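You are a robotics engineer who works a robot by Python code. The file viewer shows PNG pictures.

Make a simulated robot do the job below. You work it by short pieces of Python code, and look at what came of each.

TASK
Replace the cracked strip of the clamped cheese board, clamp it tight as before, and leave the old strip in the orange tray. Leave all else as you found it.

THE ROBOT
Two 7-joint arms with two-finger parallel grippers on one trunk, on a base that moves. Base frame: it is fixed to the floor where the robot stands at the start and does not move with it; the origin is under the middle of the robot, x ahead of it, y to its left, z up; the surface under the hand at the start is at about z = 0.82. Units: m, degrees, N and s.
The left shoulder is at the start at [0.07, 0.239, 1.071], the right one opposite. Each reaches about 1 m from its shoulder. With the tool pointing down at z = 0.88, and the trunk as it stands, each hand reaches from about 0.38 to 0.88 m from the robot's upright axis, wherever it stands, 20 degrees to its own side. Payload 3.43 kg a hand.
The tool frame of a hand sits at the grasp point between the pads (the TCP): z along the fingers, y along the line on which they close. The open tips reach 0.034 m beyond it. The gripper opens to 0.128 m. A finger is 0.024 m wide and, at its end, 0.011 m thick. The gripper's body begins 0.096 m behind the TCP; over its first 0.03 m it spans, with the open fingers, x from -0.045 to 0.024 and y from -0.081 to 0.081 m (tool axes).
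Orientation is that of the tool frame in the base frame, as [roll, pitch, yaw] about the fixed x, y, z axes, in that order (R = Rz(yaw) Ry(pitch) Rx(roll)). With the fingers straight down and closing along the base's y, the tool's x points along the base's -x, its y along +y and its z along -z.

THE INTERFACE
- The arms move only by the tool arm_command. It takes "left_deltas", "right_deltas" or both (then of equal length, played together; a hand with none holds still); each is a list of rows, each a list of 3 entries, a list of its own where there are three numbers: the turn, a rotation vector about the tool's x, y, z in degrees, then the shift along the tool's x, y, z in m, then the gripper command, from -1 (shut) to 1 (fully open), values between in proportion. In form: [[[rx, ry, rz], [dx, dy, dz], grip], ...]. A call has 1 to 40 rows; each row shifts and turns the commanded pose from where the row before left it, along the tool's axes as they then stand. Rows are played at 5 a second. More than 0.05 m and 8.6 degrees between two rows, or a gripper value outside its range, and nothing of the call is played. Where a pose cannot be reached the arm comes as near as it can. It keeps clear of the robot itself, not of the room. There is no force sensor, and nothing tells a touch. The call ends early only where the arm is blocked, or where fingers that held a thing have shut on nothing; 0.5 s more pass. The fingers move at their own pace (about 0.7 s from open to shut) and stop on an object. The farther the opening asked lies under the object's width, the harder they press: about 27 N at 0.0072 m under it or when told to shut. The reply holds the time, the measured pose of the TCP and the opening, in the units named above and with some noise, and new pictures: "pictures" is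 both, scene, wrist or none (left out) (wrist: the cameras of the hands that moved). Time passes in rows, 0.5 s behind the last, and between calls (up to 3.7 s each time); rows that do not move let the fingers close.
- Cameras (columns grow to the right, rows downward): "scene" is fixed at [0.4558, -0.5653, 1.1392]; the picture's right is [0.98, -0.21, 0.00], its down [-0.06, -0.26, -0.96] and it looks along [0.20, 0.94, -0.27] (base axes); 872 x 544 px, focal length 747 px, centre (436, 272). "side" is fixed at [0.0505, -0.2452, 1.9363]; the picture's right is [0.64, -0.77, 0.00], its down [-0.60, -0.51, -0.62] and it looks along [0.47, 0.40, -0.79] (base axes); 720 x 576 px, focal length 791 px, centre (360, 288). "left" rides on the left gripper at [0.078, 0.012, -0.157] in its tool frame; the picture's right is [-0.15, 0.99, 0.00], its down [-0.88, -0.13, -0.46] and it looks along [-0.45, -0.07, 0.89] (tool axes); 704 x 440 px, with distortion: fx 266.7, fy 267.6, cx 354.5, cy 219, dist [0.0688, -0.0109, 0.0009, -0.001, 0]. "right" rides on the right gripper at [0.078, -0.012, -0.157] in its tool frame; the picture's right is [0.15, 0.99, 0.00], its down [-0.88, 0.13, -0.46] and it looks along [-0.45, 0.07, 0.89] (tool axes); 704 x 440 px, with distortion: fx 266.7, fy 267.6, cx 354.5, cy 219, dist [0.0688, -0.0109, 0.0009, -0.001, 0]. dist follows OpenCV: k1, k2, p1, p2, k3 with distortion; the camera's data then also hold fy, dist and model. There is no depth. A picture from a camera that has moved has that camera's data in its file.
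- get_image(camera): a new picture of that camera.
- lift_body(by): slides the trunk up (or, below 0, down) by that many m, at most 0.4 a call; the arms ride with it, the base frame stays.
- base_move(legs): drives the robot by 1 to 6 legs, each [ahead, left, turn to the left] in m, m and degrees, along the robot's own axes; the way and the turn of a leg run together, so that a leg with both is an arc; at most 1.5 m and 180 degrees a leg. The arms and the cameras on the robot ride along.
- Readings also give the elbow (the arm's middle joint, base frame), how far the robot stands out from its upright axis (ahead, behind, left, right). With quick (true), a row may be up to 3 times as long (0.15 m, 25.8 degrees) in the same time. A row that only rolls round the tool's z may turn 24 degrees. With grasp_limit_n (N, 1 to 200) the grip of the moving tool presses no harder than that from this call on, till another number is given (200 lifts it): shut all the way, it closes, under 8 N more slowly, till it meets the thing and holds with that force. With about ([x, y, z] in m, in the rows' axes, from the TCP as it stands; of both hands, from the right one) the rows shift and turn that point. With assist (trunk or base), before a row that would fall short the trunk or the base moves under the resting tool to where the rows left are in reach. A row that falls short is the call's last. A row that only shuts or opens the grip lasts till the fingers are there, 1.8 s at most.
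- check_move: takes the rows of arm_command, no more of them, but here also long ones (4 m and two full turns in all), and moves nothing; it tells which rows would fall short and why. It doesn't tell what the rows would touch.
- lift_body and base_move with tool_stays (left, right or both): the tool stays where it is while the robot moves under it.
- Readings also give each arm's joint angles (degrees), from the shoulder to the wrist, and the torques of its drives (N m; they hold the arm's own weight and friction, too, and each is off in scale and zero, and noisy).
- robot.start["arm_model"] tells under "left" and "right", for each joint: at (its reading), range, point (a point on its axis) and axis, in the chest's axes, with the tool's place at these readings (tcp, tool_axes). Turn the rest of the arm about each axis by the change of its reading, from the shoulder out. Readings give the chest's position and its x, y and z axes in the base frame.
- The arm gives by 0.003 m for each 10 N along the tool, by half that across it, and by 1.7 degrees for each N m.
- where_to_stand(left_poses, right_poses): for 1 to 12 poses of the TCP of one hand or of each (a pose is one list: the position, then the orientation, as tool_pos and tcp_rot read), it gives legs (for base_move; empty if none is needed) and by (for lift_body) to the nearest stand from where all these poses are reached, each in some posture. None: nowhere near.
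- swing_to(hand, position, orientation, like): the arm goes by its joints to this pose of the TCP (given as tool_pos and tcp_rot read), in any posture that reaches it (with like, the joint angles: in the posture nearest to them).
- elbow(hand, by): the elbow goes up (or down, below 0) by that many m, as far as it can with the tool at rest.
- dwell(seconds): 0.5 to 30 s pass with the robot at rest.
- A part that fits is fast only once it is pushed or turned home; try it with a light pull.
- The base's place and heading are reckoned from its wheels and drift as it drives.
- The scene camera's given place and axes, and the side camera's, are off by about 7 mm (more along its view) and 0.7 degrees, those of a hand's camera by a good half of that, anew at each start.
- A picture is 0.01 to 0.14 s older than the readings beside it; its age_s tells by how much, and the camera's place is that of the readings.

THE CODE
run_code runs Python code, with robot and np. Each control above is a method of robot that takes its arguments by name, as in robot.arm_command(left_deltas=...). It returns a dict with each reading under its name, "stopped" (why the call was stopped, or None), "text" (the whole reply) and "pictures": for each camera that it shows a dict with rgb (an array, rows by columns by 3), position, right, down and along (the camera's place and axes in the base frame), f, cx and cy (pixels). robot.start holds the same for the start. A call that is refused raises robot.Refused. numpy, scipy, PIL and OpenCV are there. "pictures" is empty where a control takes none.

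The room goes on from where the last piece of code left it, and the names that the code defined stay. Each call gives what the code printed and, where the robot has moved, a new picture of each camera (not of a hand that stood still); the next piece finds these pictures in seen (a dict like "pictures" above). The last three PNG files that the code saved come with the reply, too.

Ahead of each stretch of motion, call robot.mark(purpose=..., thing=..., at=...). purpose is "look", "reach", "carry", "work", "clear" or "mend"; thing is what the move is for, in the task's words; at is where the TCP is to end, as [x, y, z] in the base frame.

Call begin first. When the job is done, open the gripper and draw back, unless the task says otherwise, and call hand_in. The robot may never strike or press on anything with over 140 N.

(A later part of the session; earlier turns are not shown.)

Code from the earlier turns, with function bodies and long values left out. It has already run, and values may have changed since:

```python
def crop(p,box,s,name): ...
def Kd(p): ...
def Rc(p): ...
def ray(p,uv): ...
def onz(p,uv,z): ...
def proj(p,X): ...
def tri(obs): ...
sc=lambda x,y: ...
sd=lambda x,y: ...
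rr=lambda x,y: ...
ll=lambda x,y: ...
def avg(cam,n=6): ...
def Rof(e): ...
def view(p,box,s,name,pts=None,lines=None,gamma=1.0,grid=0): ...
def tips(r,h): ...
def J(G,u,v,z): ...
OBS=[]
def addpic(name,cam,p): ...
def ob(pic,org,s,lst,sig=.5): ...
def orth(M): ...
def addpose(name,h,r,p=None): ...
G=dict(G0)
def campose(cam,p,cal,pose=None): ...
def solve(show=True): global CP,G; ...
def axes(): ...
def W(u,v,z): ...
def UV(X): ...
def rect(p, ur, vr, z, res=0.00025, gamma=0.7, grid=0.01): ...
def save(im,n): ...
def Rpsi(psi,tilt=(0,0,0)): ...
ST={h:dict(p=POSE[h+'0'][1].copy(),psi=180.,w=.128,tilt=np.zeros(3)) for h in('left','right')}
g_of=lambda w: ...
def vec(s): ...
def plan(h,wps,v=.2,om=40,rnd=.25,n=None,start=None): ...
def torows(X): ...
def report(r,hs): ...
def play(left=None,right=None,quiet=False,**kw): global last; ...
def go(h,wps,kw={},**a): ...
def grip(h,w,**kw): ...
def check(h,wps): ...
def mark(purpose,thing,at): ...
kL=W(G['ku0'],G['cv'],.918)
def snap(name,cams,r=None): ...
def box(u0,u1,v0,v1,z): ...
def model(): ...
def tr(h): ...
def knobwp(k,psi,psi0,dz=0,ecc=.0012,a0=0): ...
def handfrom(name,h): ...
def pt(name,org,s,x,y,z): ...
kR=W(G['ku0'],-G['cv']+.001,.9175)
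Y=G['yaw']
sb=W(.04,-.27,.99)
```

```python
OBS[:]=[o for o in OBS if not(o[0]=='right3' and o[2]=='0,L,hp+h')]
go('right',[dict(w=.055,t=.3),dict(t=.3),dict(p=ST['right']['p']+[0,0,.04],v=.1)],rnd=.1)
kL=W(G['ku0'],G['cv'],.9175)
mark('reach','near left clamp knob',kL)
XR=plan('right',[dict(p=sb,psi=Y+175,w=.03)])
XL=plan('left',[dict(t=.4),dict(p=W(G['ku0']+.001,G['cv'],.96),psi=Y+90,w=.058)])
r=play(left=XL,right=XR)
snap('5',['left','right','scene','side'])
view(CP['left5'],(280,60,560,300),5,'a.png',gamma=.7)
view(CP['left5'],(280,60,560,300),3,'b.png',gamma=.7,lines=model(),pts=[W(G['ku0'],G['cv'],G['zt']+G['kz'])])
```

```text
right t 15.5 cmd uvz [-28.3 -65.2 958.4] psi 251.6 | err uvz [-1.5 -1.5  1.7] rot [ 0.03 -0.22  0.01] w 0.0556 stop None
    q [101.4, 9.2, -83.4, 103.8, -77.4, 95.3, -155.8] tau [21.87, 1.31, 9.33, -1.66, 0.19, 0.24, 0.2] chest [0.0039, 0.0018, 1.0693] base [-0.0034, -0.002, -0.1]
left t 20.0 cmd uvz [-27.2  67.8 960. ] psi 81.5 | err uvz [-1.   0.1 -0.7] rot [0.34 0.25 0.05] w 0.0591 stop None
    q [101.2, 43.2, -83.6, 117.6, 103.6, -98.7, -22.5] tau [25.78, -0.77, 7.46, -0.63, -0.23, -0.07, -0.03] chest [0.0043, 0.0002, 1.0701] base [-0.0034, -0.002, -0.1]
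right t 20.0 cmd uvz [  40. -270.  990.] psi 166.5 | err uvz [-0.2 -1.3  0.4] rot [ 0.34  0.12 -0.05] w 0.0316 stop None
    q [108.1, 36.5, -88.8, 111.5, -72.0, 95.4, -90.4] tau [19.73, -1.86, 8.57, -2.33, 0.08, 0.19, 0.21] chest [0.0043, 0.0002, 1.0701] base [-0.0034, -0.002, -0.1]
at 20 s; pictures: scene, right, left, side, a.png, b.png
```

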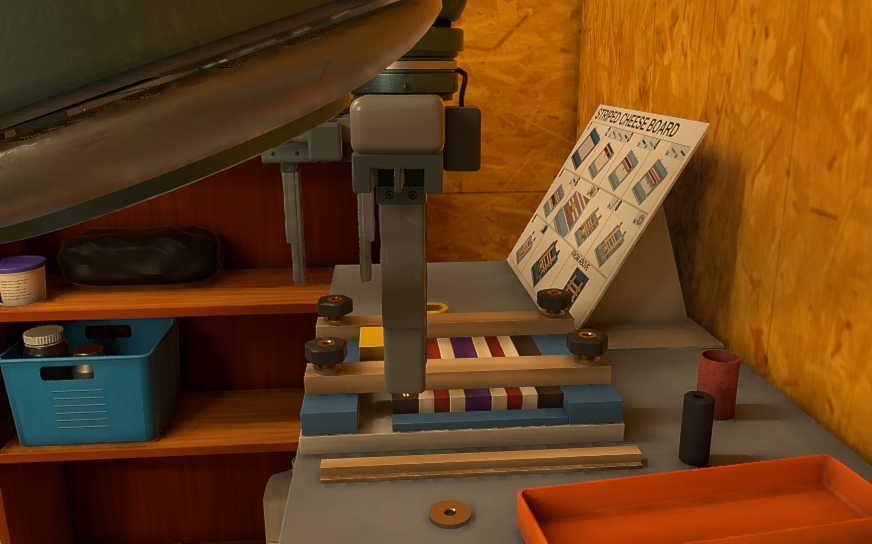

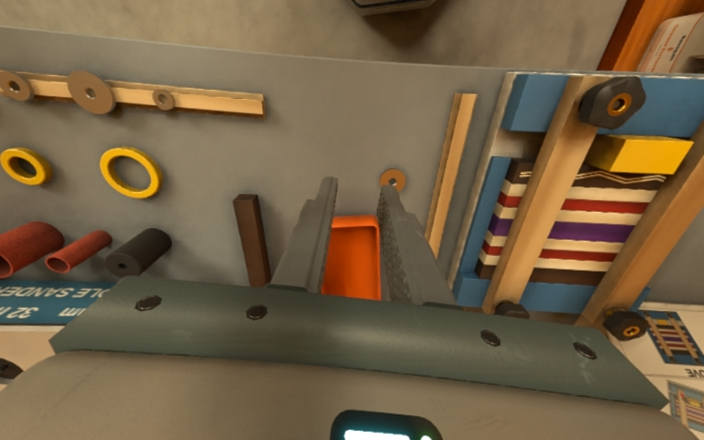

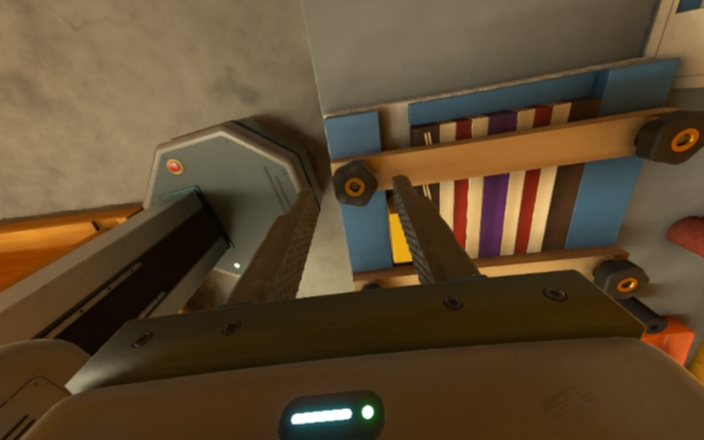

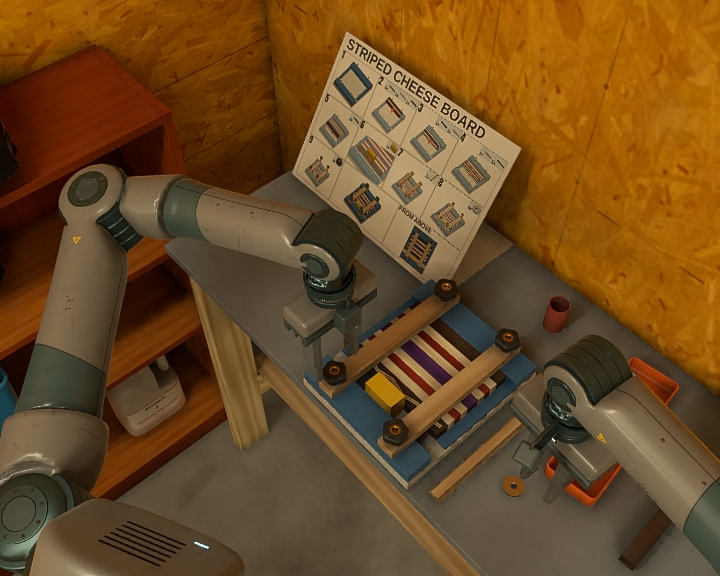

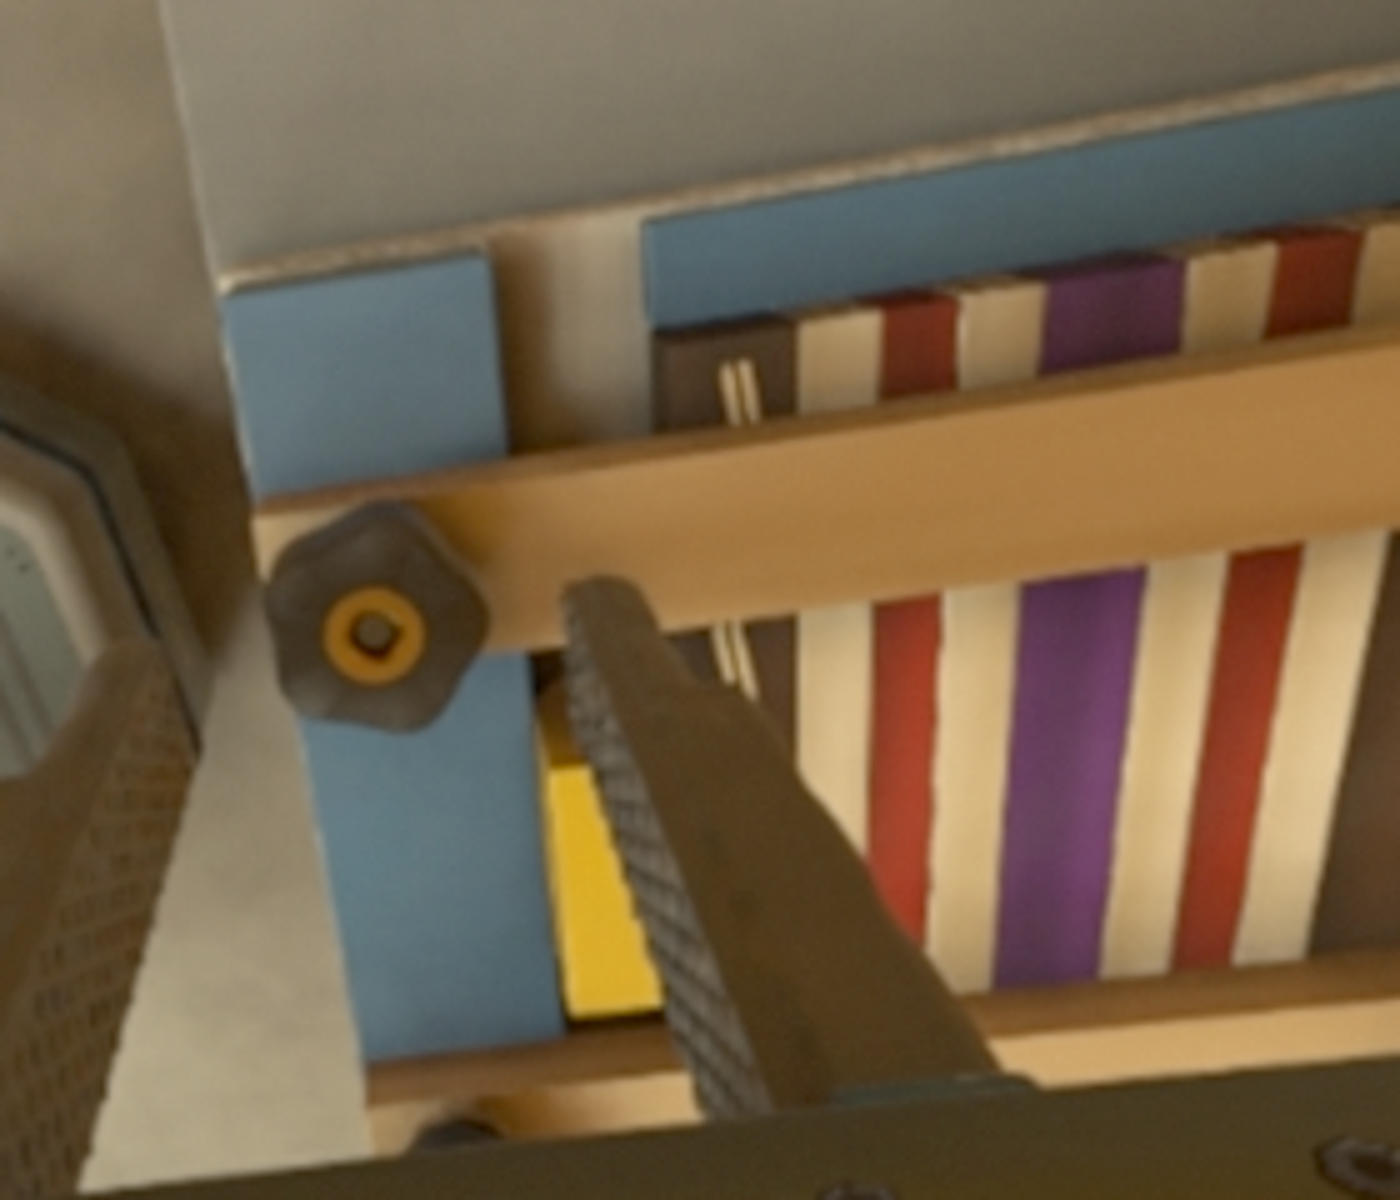

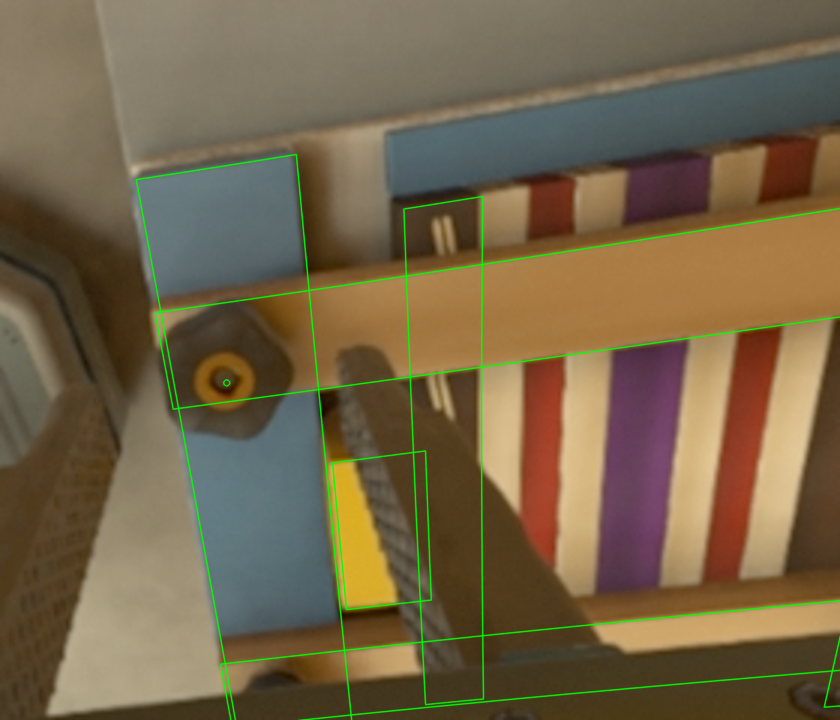

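```python
ob('left5',(280,60),5,[('ku0,cv,kz',375,636),('-rw,L,hp+h',223,298),('0,L,hp+h',491,256),('su0,sL,hp+sh',647,223),('g,sl,hp+h',667,345),('g+sw,sl,hp+h',797,323),('wu0,wv1,wz',550,769),('wu0,wv0,wz',569,1019),('cu0,cv+cw,hp+h+ch',251,519),(('left5',1,1,0),564,584),(('left5',-1,1,0),158,641)],.4)
ob('left5',(0,0),1,[('ku1,cv,kz',685.5,140),('ku1,-cv,kz',627.5,285)],.8)
ob('right5',(0,0),1,[('ku0,-cv,kz+.0006',620,104.5),('ku1,cv,kz',632,329)],.8)
solve();Y=G['yaw'];U,V=axes()
kL=W(G['ku0']+.0008,G['cv'],.9178)
go('left',[knobwp(kL,Y+90,Y+90)],v=.07)
r=grip('left',0)
assert .034<r['left_gripper_width']<.039
mark('work','near left clamp knob',kL)
r=go('left',[knobwp(kL,Y+90+a,Y+90,dz=.0006*a/180) for a in range(20,181,20)],om=40,rnd=.2)
snap('6',['left','scene','side'])
view(CP['left6'],(130,0,470,300),4,'a.png',gamma=.7,lines=model())
```

```text
x0=531.6(0.3) y0=124.3(0.2) yaw=-8.4(0.1) zt=824.1(10.0) hp=13.9(10.0) h=21.4(0.3) rw=48.2(0.3) L=119.3(0.2) g=30.9(0.3) sw=23.4(0.3) D=187.0(0.6) rw2=48.9(0.5) sl=99.4(0.3) cv=67.8(0.2) cw=15.8(0.3) ch=18.2(0.3) cu0=-47.9(0.3) cu1=234.9(0.7) ku0=-28.0(0.2) ku1=215.4(0.5) kz=79.5(10.0) wv0=-29.3(0.2) wv1=28.7(0.2) wz=59.7(10.0) wu0=0.7(0.2) wu1=30.3(0.3) sh=8.1(0.6) sL=119.3(0.3) su0=30.4(0.3) dw=1.1(0.1) dz=-0.1(0.7) fx=11.5(0.1)
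scene [-0.16 -0.54 -0.52] [  0.   -3.4 -23.3]
side [ 0.05  0.13 -0.11] [ 2.9  5.6 -2.1]
left [-0.14 -0.01  0.1 ] [-0.3  0.9  0.9]
right [ 0.23  0.08 -0.03] [-1.9 -0.2  4.4]
rms 0.35874157495991815 {'ring': array([0.6574, 0.359 , 0.8291]), 'washer': array([ 0.5687, -0.1075,  0.8242])}
   left0 -rw,L,hp+h [-0.7  2. ]
   left5 wu0,wv0,wz [ 0.9 -0.7]
left t 22.2 cmd uvz [-26.   67.8 917.8] psi 81.6 | err uvz [-0.5 -0.6  1.4] rot [ 0.11  0.08 -0.  ] w 0.0591 stop None
    q [97.3, 43.4, -85.1, 119.0, 99.2, -96.2, -22.1] tau [25.88, -0.24, 7.5, 0.06, -0.14, -0.18, 0.11] chest [0.0042, 0.0002, 1.0701] base [-0.0034, -0.002, -0.1]
left t 23.1 cmd uvz [-26.   67.8 917.8] psi 81.6 | err uvz [-2.4 -0.8  1.5] rot [ 0.23  0.17 -0.1 ] w 0.0363 stop None
    q [97.3, 43.5, -85.1, 119.0, 99.5, -96.3, -22.1] tau [25.23, 0.24, 7.92, -1.59, -1.01, 0.03, 0.0] chest [0.0039, 0.0001, 1.0701] base [-0.0034, -0.002, -0.1]
left t 28.5 cmd uvz [-28.4  67.8 918.4] psi 261.6 | err uvz [1.8 2.  1.1] rot [ 0.15 -0.33  0.1 ] w 0.0363 stop None
    q [105.5, 43.9, -95.5, 119.7, 101.8, -89.0, 156.8] tau [21.55, -2.14, 5.13, 2.15, 1.6, -0.36, 0.11] chest [0.0046, 0.0002, 1.072] base [-0.0034, -0.002, -0.1]
at 28 s; pictures: scene, left, side, a.png
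```

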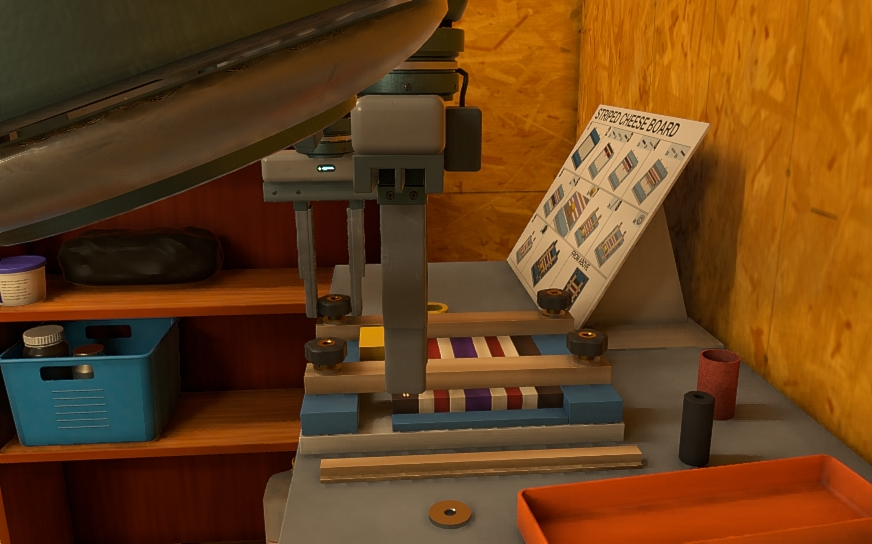

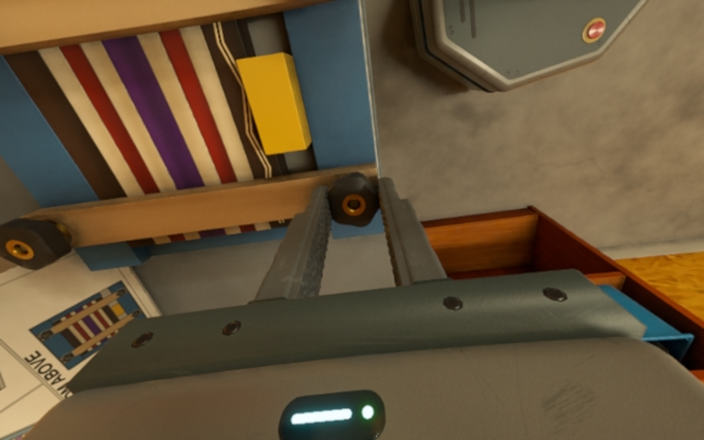

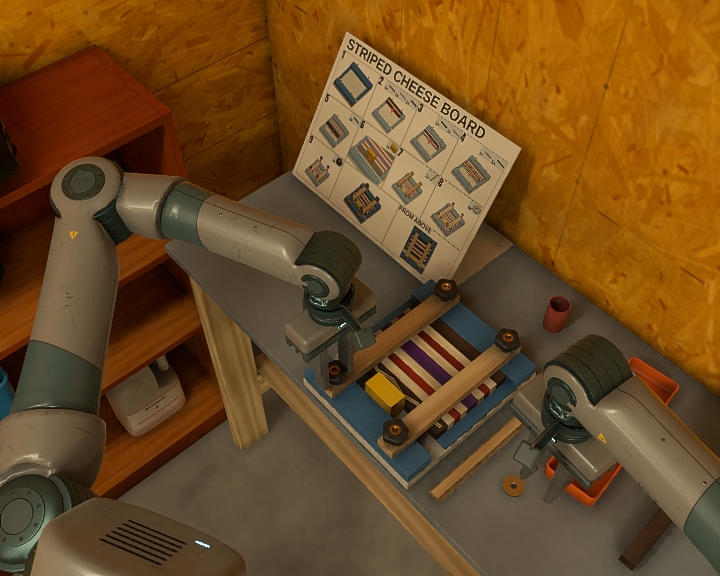

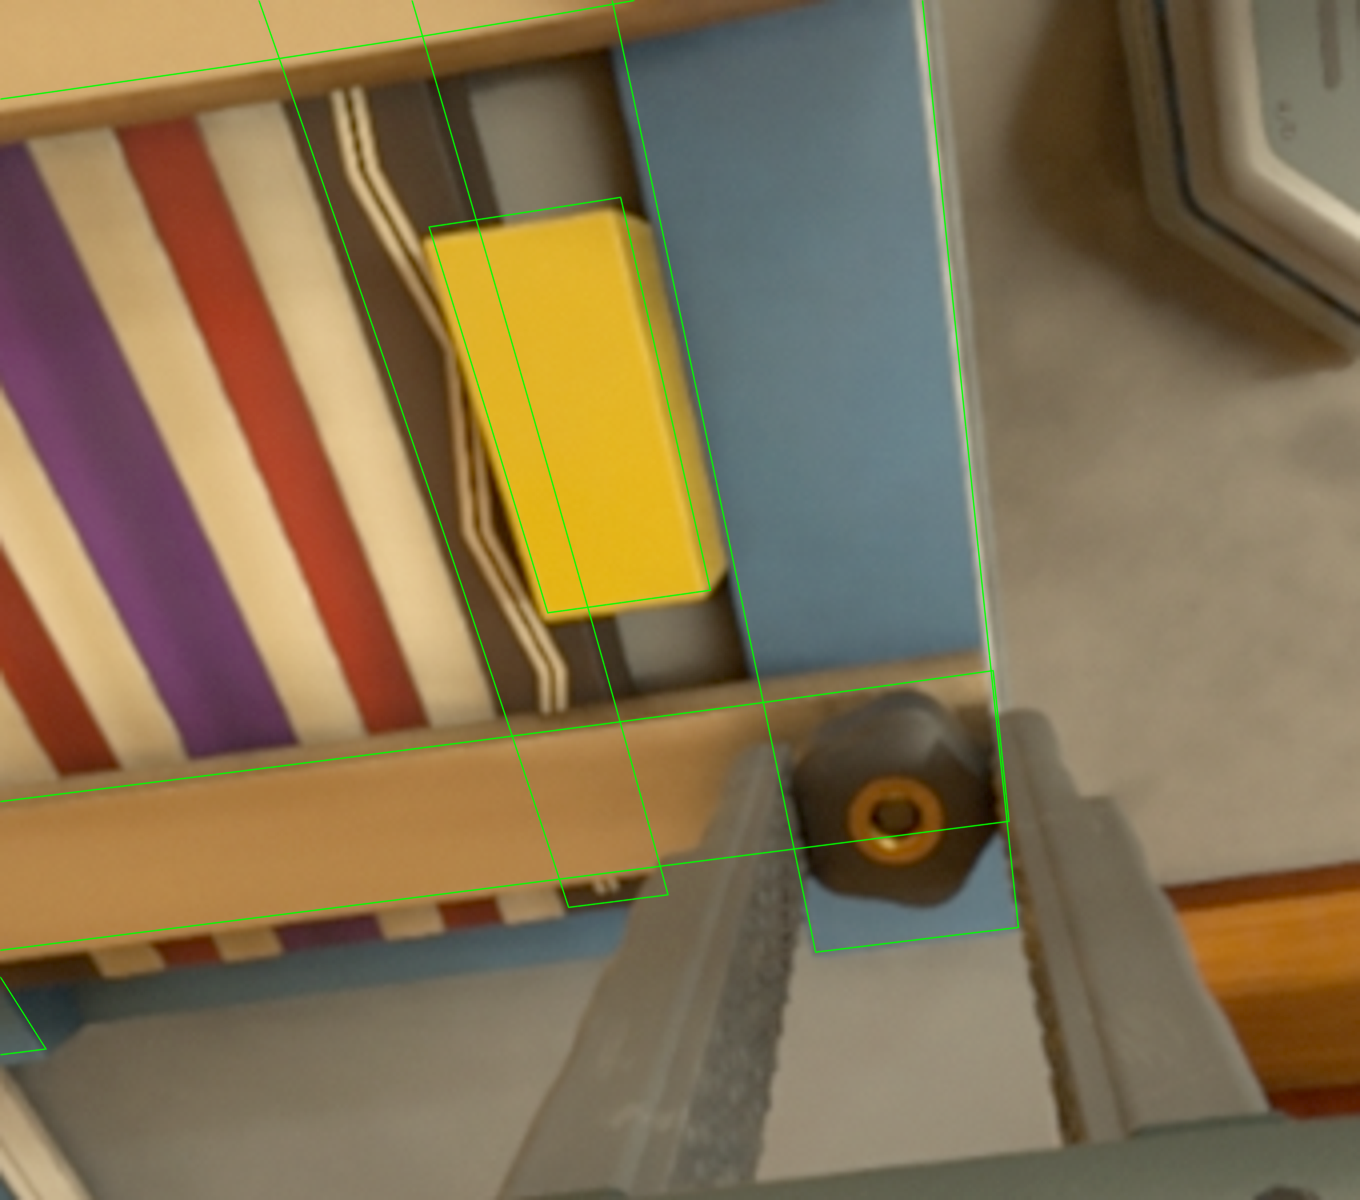

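```python
ob('left6',(130,0),4,[('ku0,cv,kz+.0006',896,821),('wu1,wv0,wz',422,238),('wu0,wv0,wz',613,208),('wu0,wv1,wz',706,599),('wu1,wv1,wz',543,622),('0,L,hp+h',812,954)],.4)
ob('left6',(0,0),1,[('ku1,cv,kz',20,249.5)],1)
solve();Y=G['yaw'];U,V=axes()
psiL_loose=ST['left']['psi']
wh=W(.0155,-.0003,.8962)
mark('reach','wedge',wh)
p=ST['left']['p']
r=go('left',[dict(w=.055,t=.3),dict(t=.3),dict(p=p+[0,0,.035],v=.1),dict(p=W(.0155,-.0003,.95),psi=Y+270,w=.05,v=.14),dict(p=wh,v=.08)],rnd=.15)
r=grip('left',0)
snap('7',['left','scene','side'])
view(CP['left7'],(200,0,540,300),4,'a.png',gamma=.7,lines=model())
```

```text
x0=531.8(0.3) y0=124.4(0.2) yaw=-8.4(0.1) zt=824.2(10.0) hp=13.8(10.0) h=21.5(0.3) rw=48.3(0.2) L=119.3(0.2) g=30.9(0.3) sw=23.4(0.3) D=187.2(0.6) rw2=48.9(0.5) sl=99.4(0.2) cv=67.9(0.2) cw=15.9(0.3) ch=18.2(0.3) cu0=-48.0(0.3) cu1=235.2(0.6) ku0=-28.1(0.2) ku1=215.6(0.5) kz=79.6(10.0) wv0=-29.2(0.2) wv1=28.9(0.2) wz=59.8(10.0) wu0=0.7(0.2) wu1=30.4(0.2) sh=8.1(0.6) sL=119.4(0.3) su0=30.4(0.3) dw=1.2(0.1) dz=-0.1(0.7) fx=11.5(0.1)
scene [-0.17 -0.56 -0.52] [  0.   -3.4 -24.1]
side [ 0.02  0.11 -0.11] [ 2.4  5.9 -2.9]
left [-0.02  0.02  0.01] [-0.2  0.5  0.4]
right [ 0.26  0.11 -0.05] [-1.7 -0.3  3.9]
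rms 0.363269933604354 {'ring': array([0.6578, 0.3591, 0.8294]), 'washer': array([ 0.5689, -0.1077,  0.8243])}
   left5 wu0,wv0,wz [ 1.  -0.8]
left t 31.9 cmd uvz [ 15.5  -0.3 896.2] psi 261.6 | err uvz [-0.5  0.5 -0.6] rot [ 0.18 -0.13  0.1 ] w 0.0492 stop None
    q [103.1, 32.6, -97.4, 111.6, 99.9, -85.8, 159.6] tau [26.02, -0.05, 7.45, -0.06, -0.31, -0.04, 0.18] chest [0.0043, -0.0005, 1.0712] base [-0.0034, -0.002, -0.1]
left t 32.9 cmd uvz [ 15.5  -0.3 896.2] psi 261.6 | err uvz [-0.3  0.9  0.1] rot [ 0.18 -0.13  0.1 ] w 0.029 stop None
    q [103.1, 32.6, -97.4, 111.5, 99.9, -85.8, 159.5] tau [26.66, -0.01, 7.61, -0.77, -0.04, -0.42, 0.04] chest [0.0044, -0.0006, 1.0711] base [-0.0034, -0.002, -0.1]
at 33 s; pictures: scene, left, side, a.png
```

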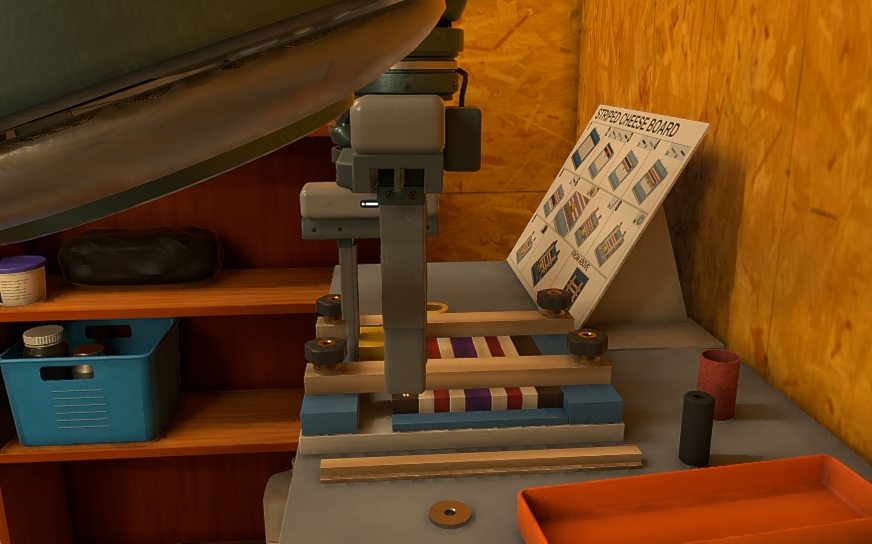

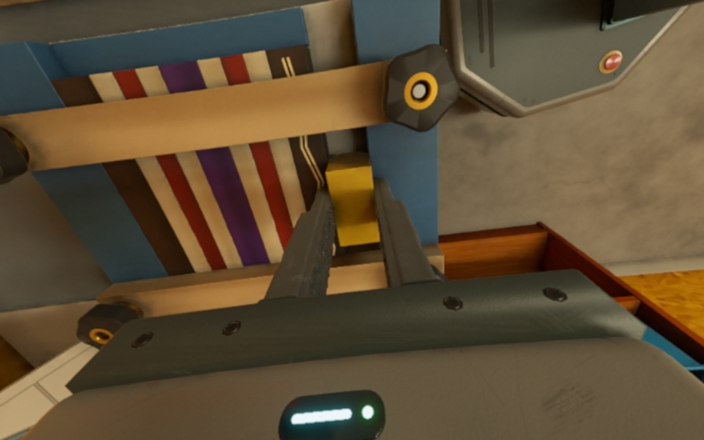

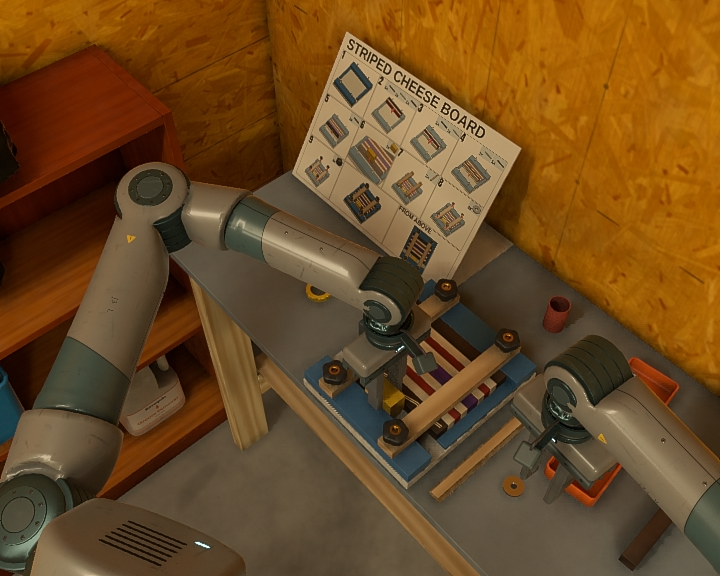

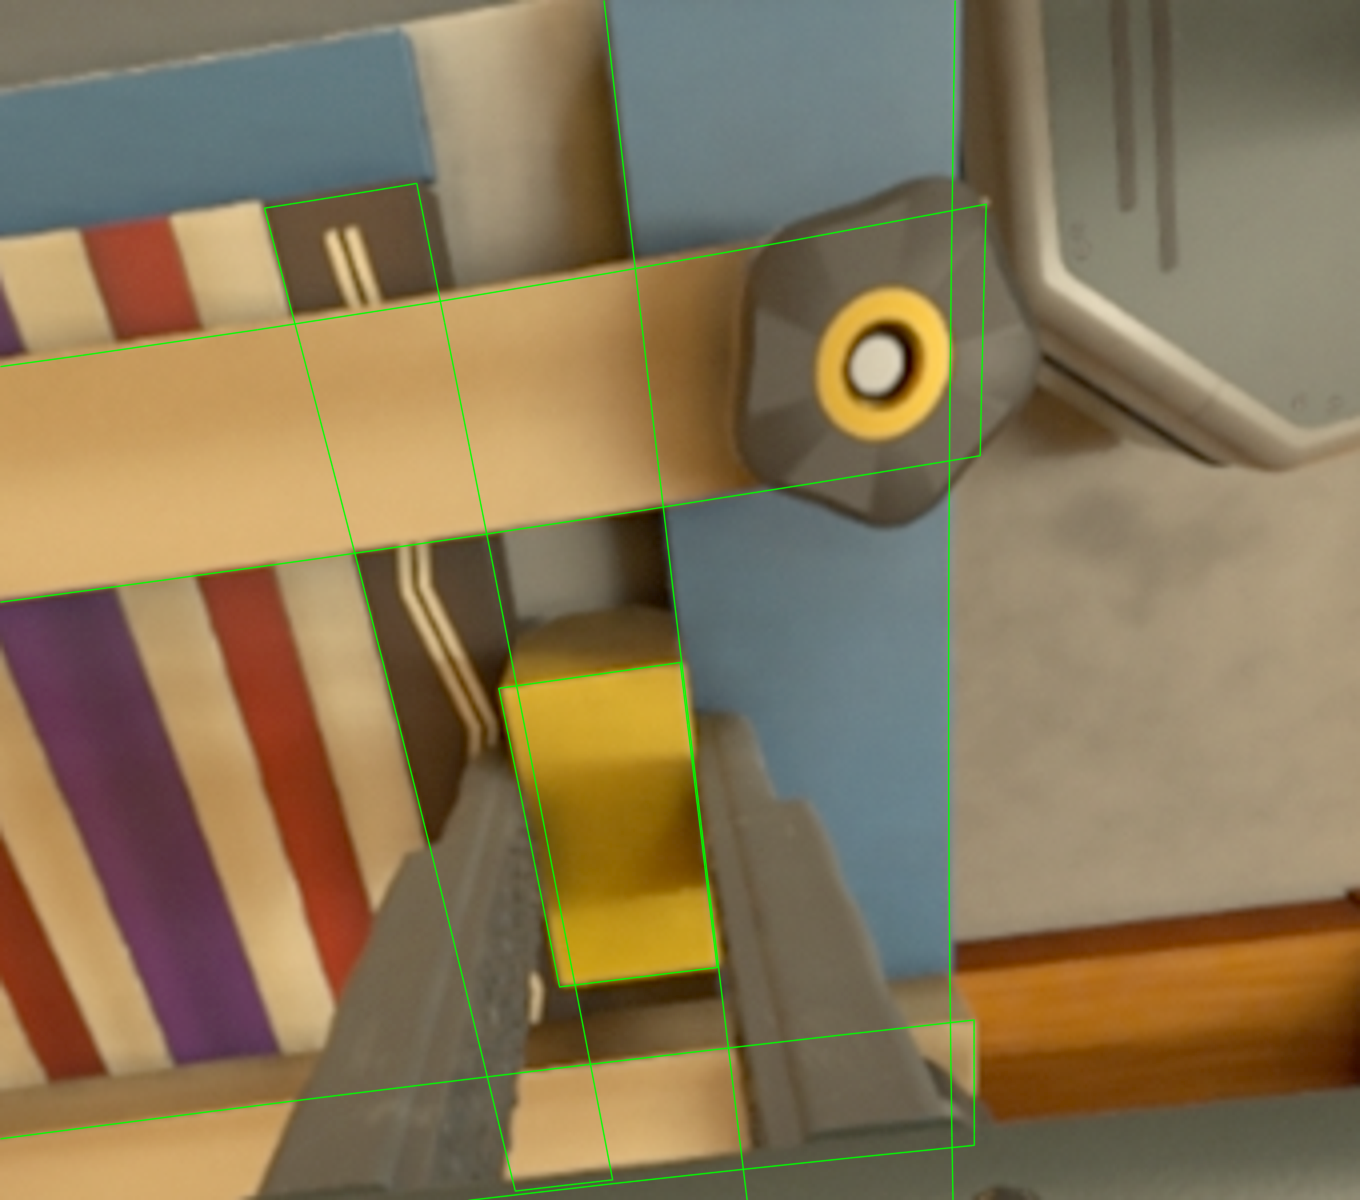

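```python
wh_meas=np.array(last['left_tool_pos']);wh_tau=last['left_joint torques']
mark('work','wedge',wh+[0,0,.03])
r=go('left',[dict(p=wh+[0,0,.012],v=.02),dict(p=wh+[0,0,.03],v=.05)],rnd=.15)
snap('8',['left','scene','side','right'])
view(CP['left8'],(200,0,540,300),3,'a.png',gamma=.7,lines=model())
view(CP['right8'],(500,60,704,260),5,'b.png',gamma=.7)
```

```text
left t 34.7 cmd uvz [ 15.5  -0.3 926.2] psi 261.6 | err uvz [-1.1 -0.5  0. ] rot [ 0.2  -0.03  0.1 ] w 0.029 stop None
    q [105.4, 32.5, -95.6, 110.5, 102.9, -88.2, 158.9] tau [27.54, -0.16, 8.36, -1.54, -0.11, -0.16, 0.07] chest [0.0042, -0.0005, 1.0711] base [-0.0035, -0.002, -0.1]
at 35 s; pictures: scene, left, side, a.png, b.png
```

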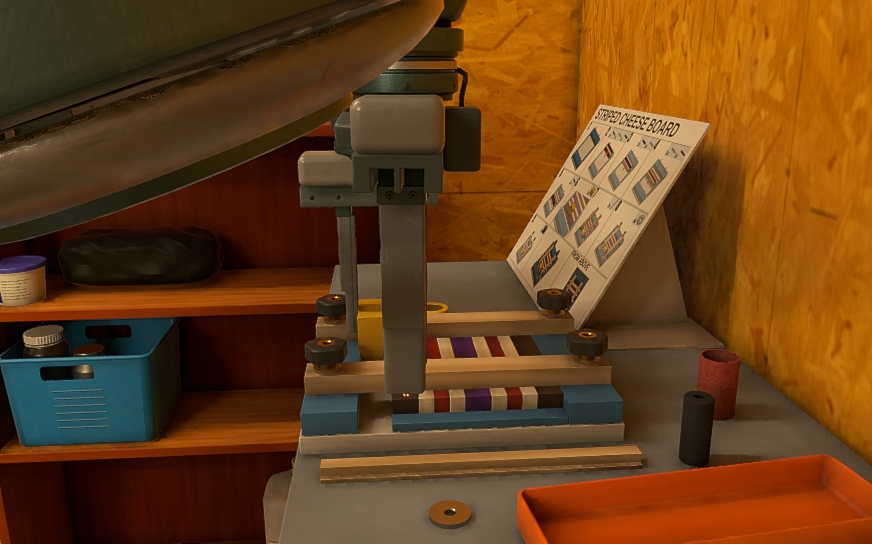

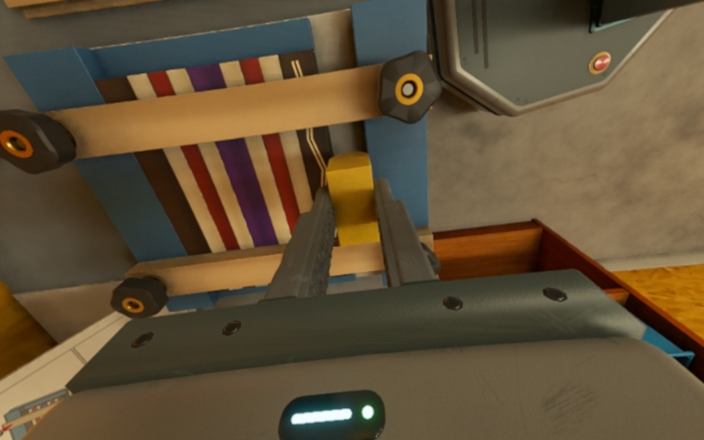

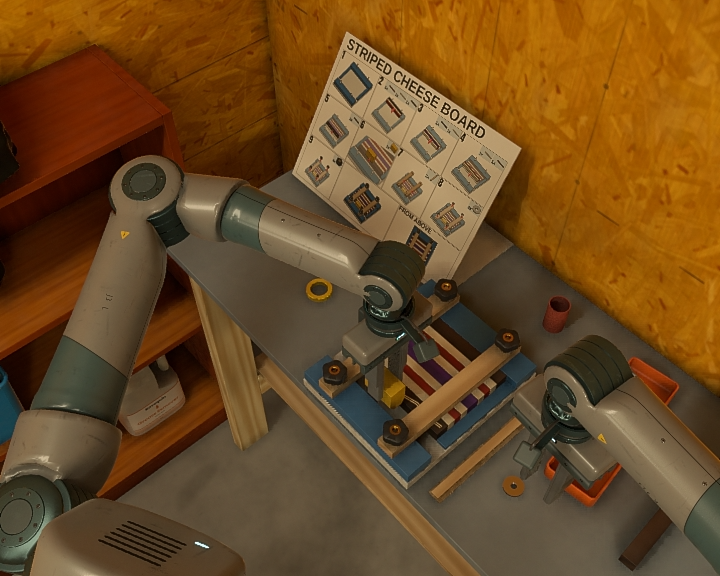

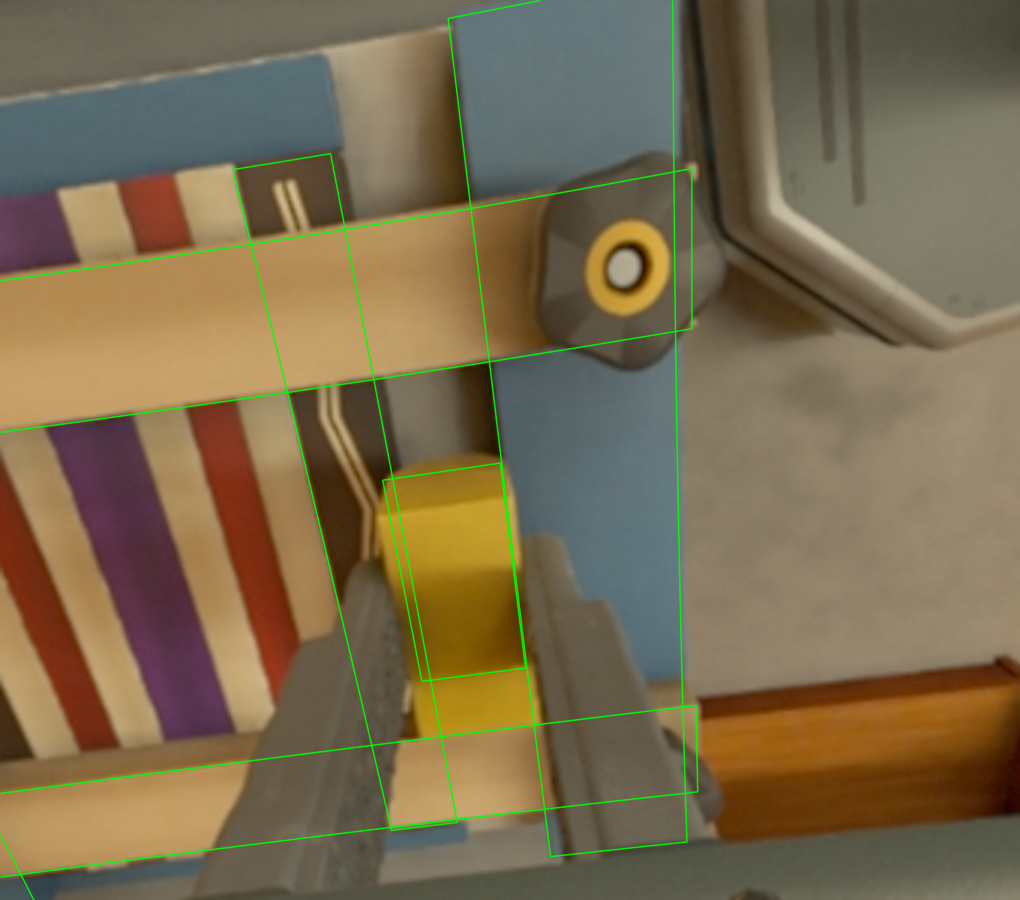

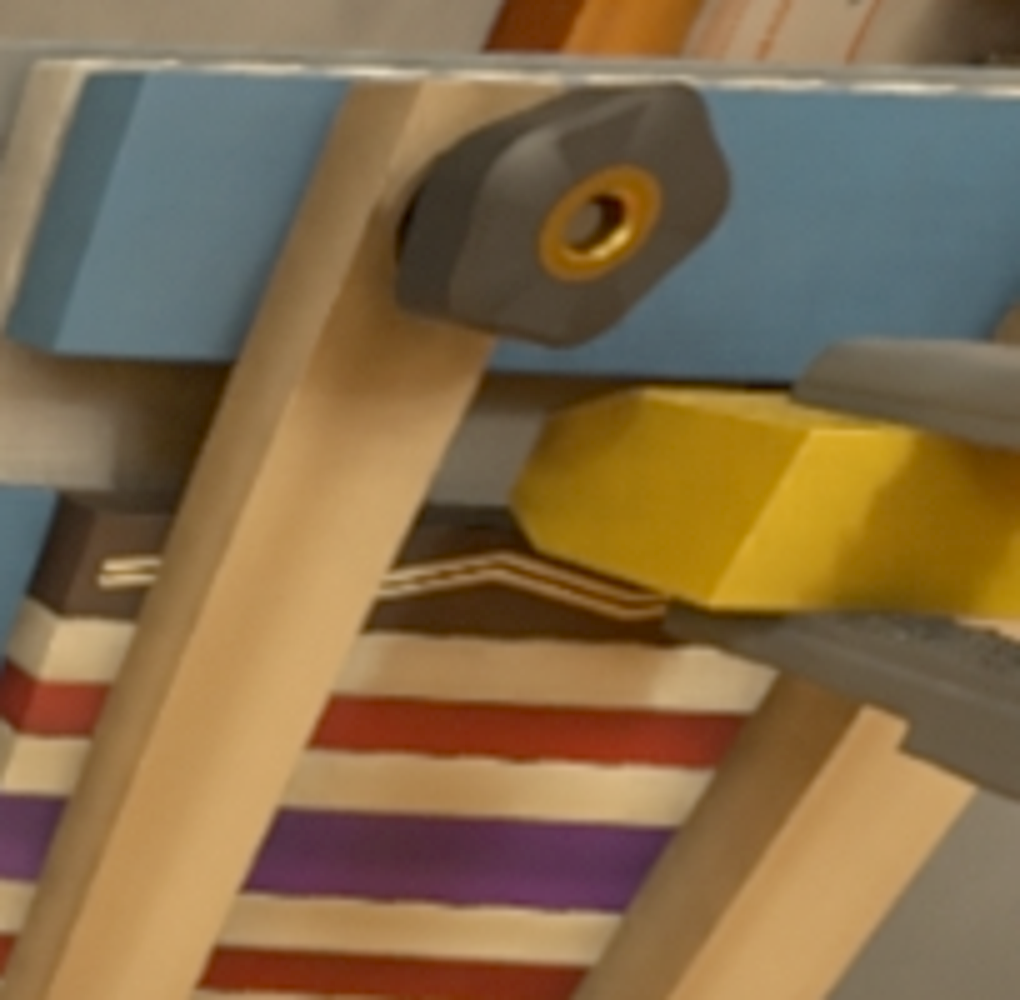

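```python
zr=G['zt']+G['hp']+G['h'];zp=G['zt']+G['hp']
pl=W(.0155,.29,.975)
d0=W(.040,0,zr+.034-.0022)
mark('reach','cracked strip',d0)
XL=plan('left',[dict(p=wh+[0,0,.07],v=.15),dict(p=pl)])
XR=plan('right',[dict(t=.6),dict(p=W(.040,0,.94),psi=Y+90,w=0),dict(p=W(.040,0,zr+.034+.005),v=.08)])
r=play(left=XL,right=XR)
snap('9',['right','scene','side'])
view(CP['right9'],(250,0,550,300),4,'a.png',gamma=.7,lines=model())
view(CP['scene9'],(320,300,480,450),7,'b.png',gamma=.7,pts=tips(r,'right'))
```

```text
left t 39.5 cmd uvz [ 15.5 290.  975. ] psi 261.6 | err uvz [-0.7 -0.4 -0.2] rot [ 0.2  -0.03  0.1 ] w 0.029 stop None
    q [109.3, 58.8, -95.3, 97.3, 101.1, -99.9, 120.6] tau [23.31, -4.97, 8.33, -0.36, -0.17, -0.25, 0.18] chest [0.0036, 0.0024, 1.0701] base [-0.0034, -0.002, -0.1]
right t 39.5 cmd uvz [ 40.    0.  898.4] psi 81.6 | err uvz [-0.9 -0.2 -1.1] rot [0.03 0.2  0.  ] w 0.0002 stop None
    q [105.3, 0.3, -100.7, 84.3, -73.5, 81.1, -0.3] tau [23.38, 3.7, 8.78, -2.16, 0.15, 0.21, 0.19] chest [0.0036, 0.0024, 1.0701] base [-0.0034, -0.002, -0.1]
at 39 s; pictures: scene, right, left, side, a.png, b.png
```

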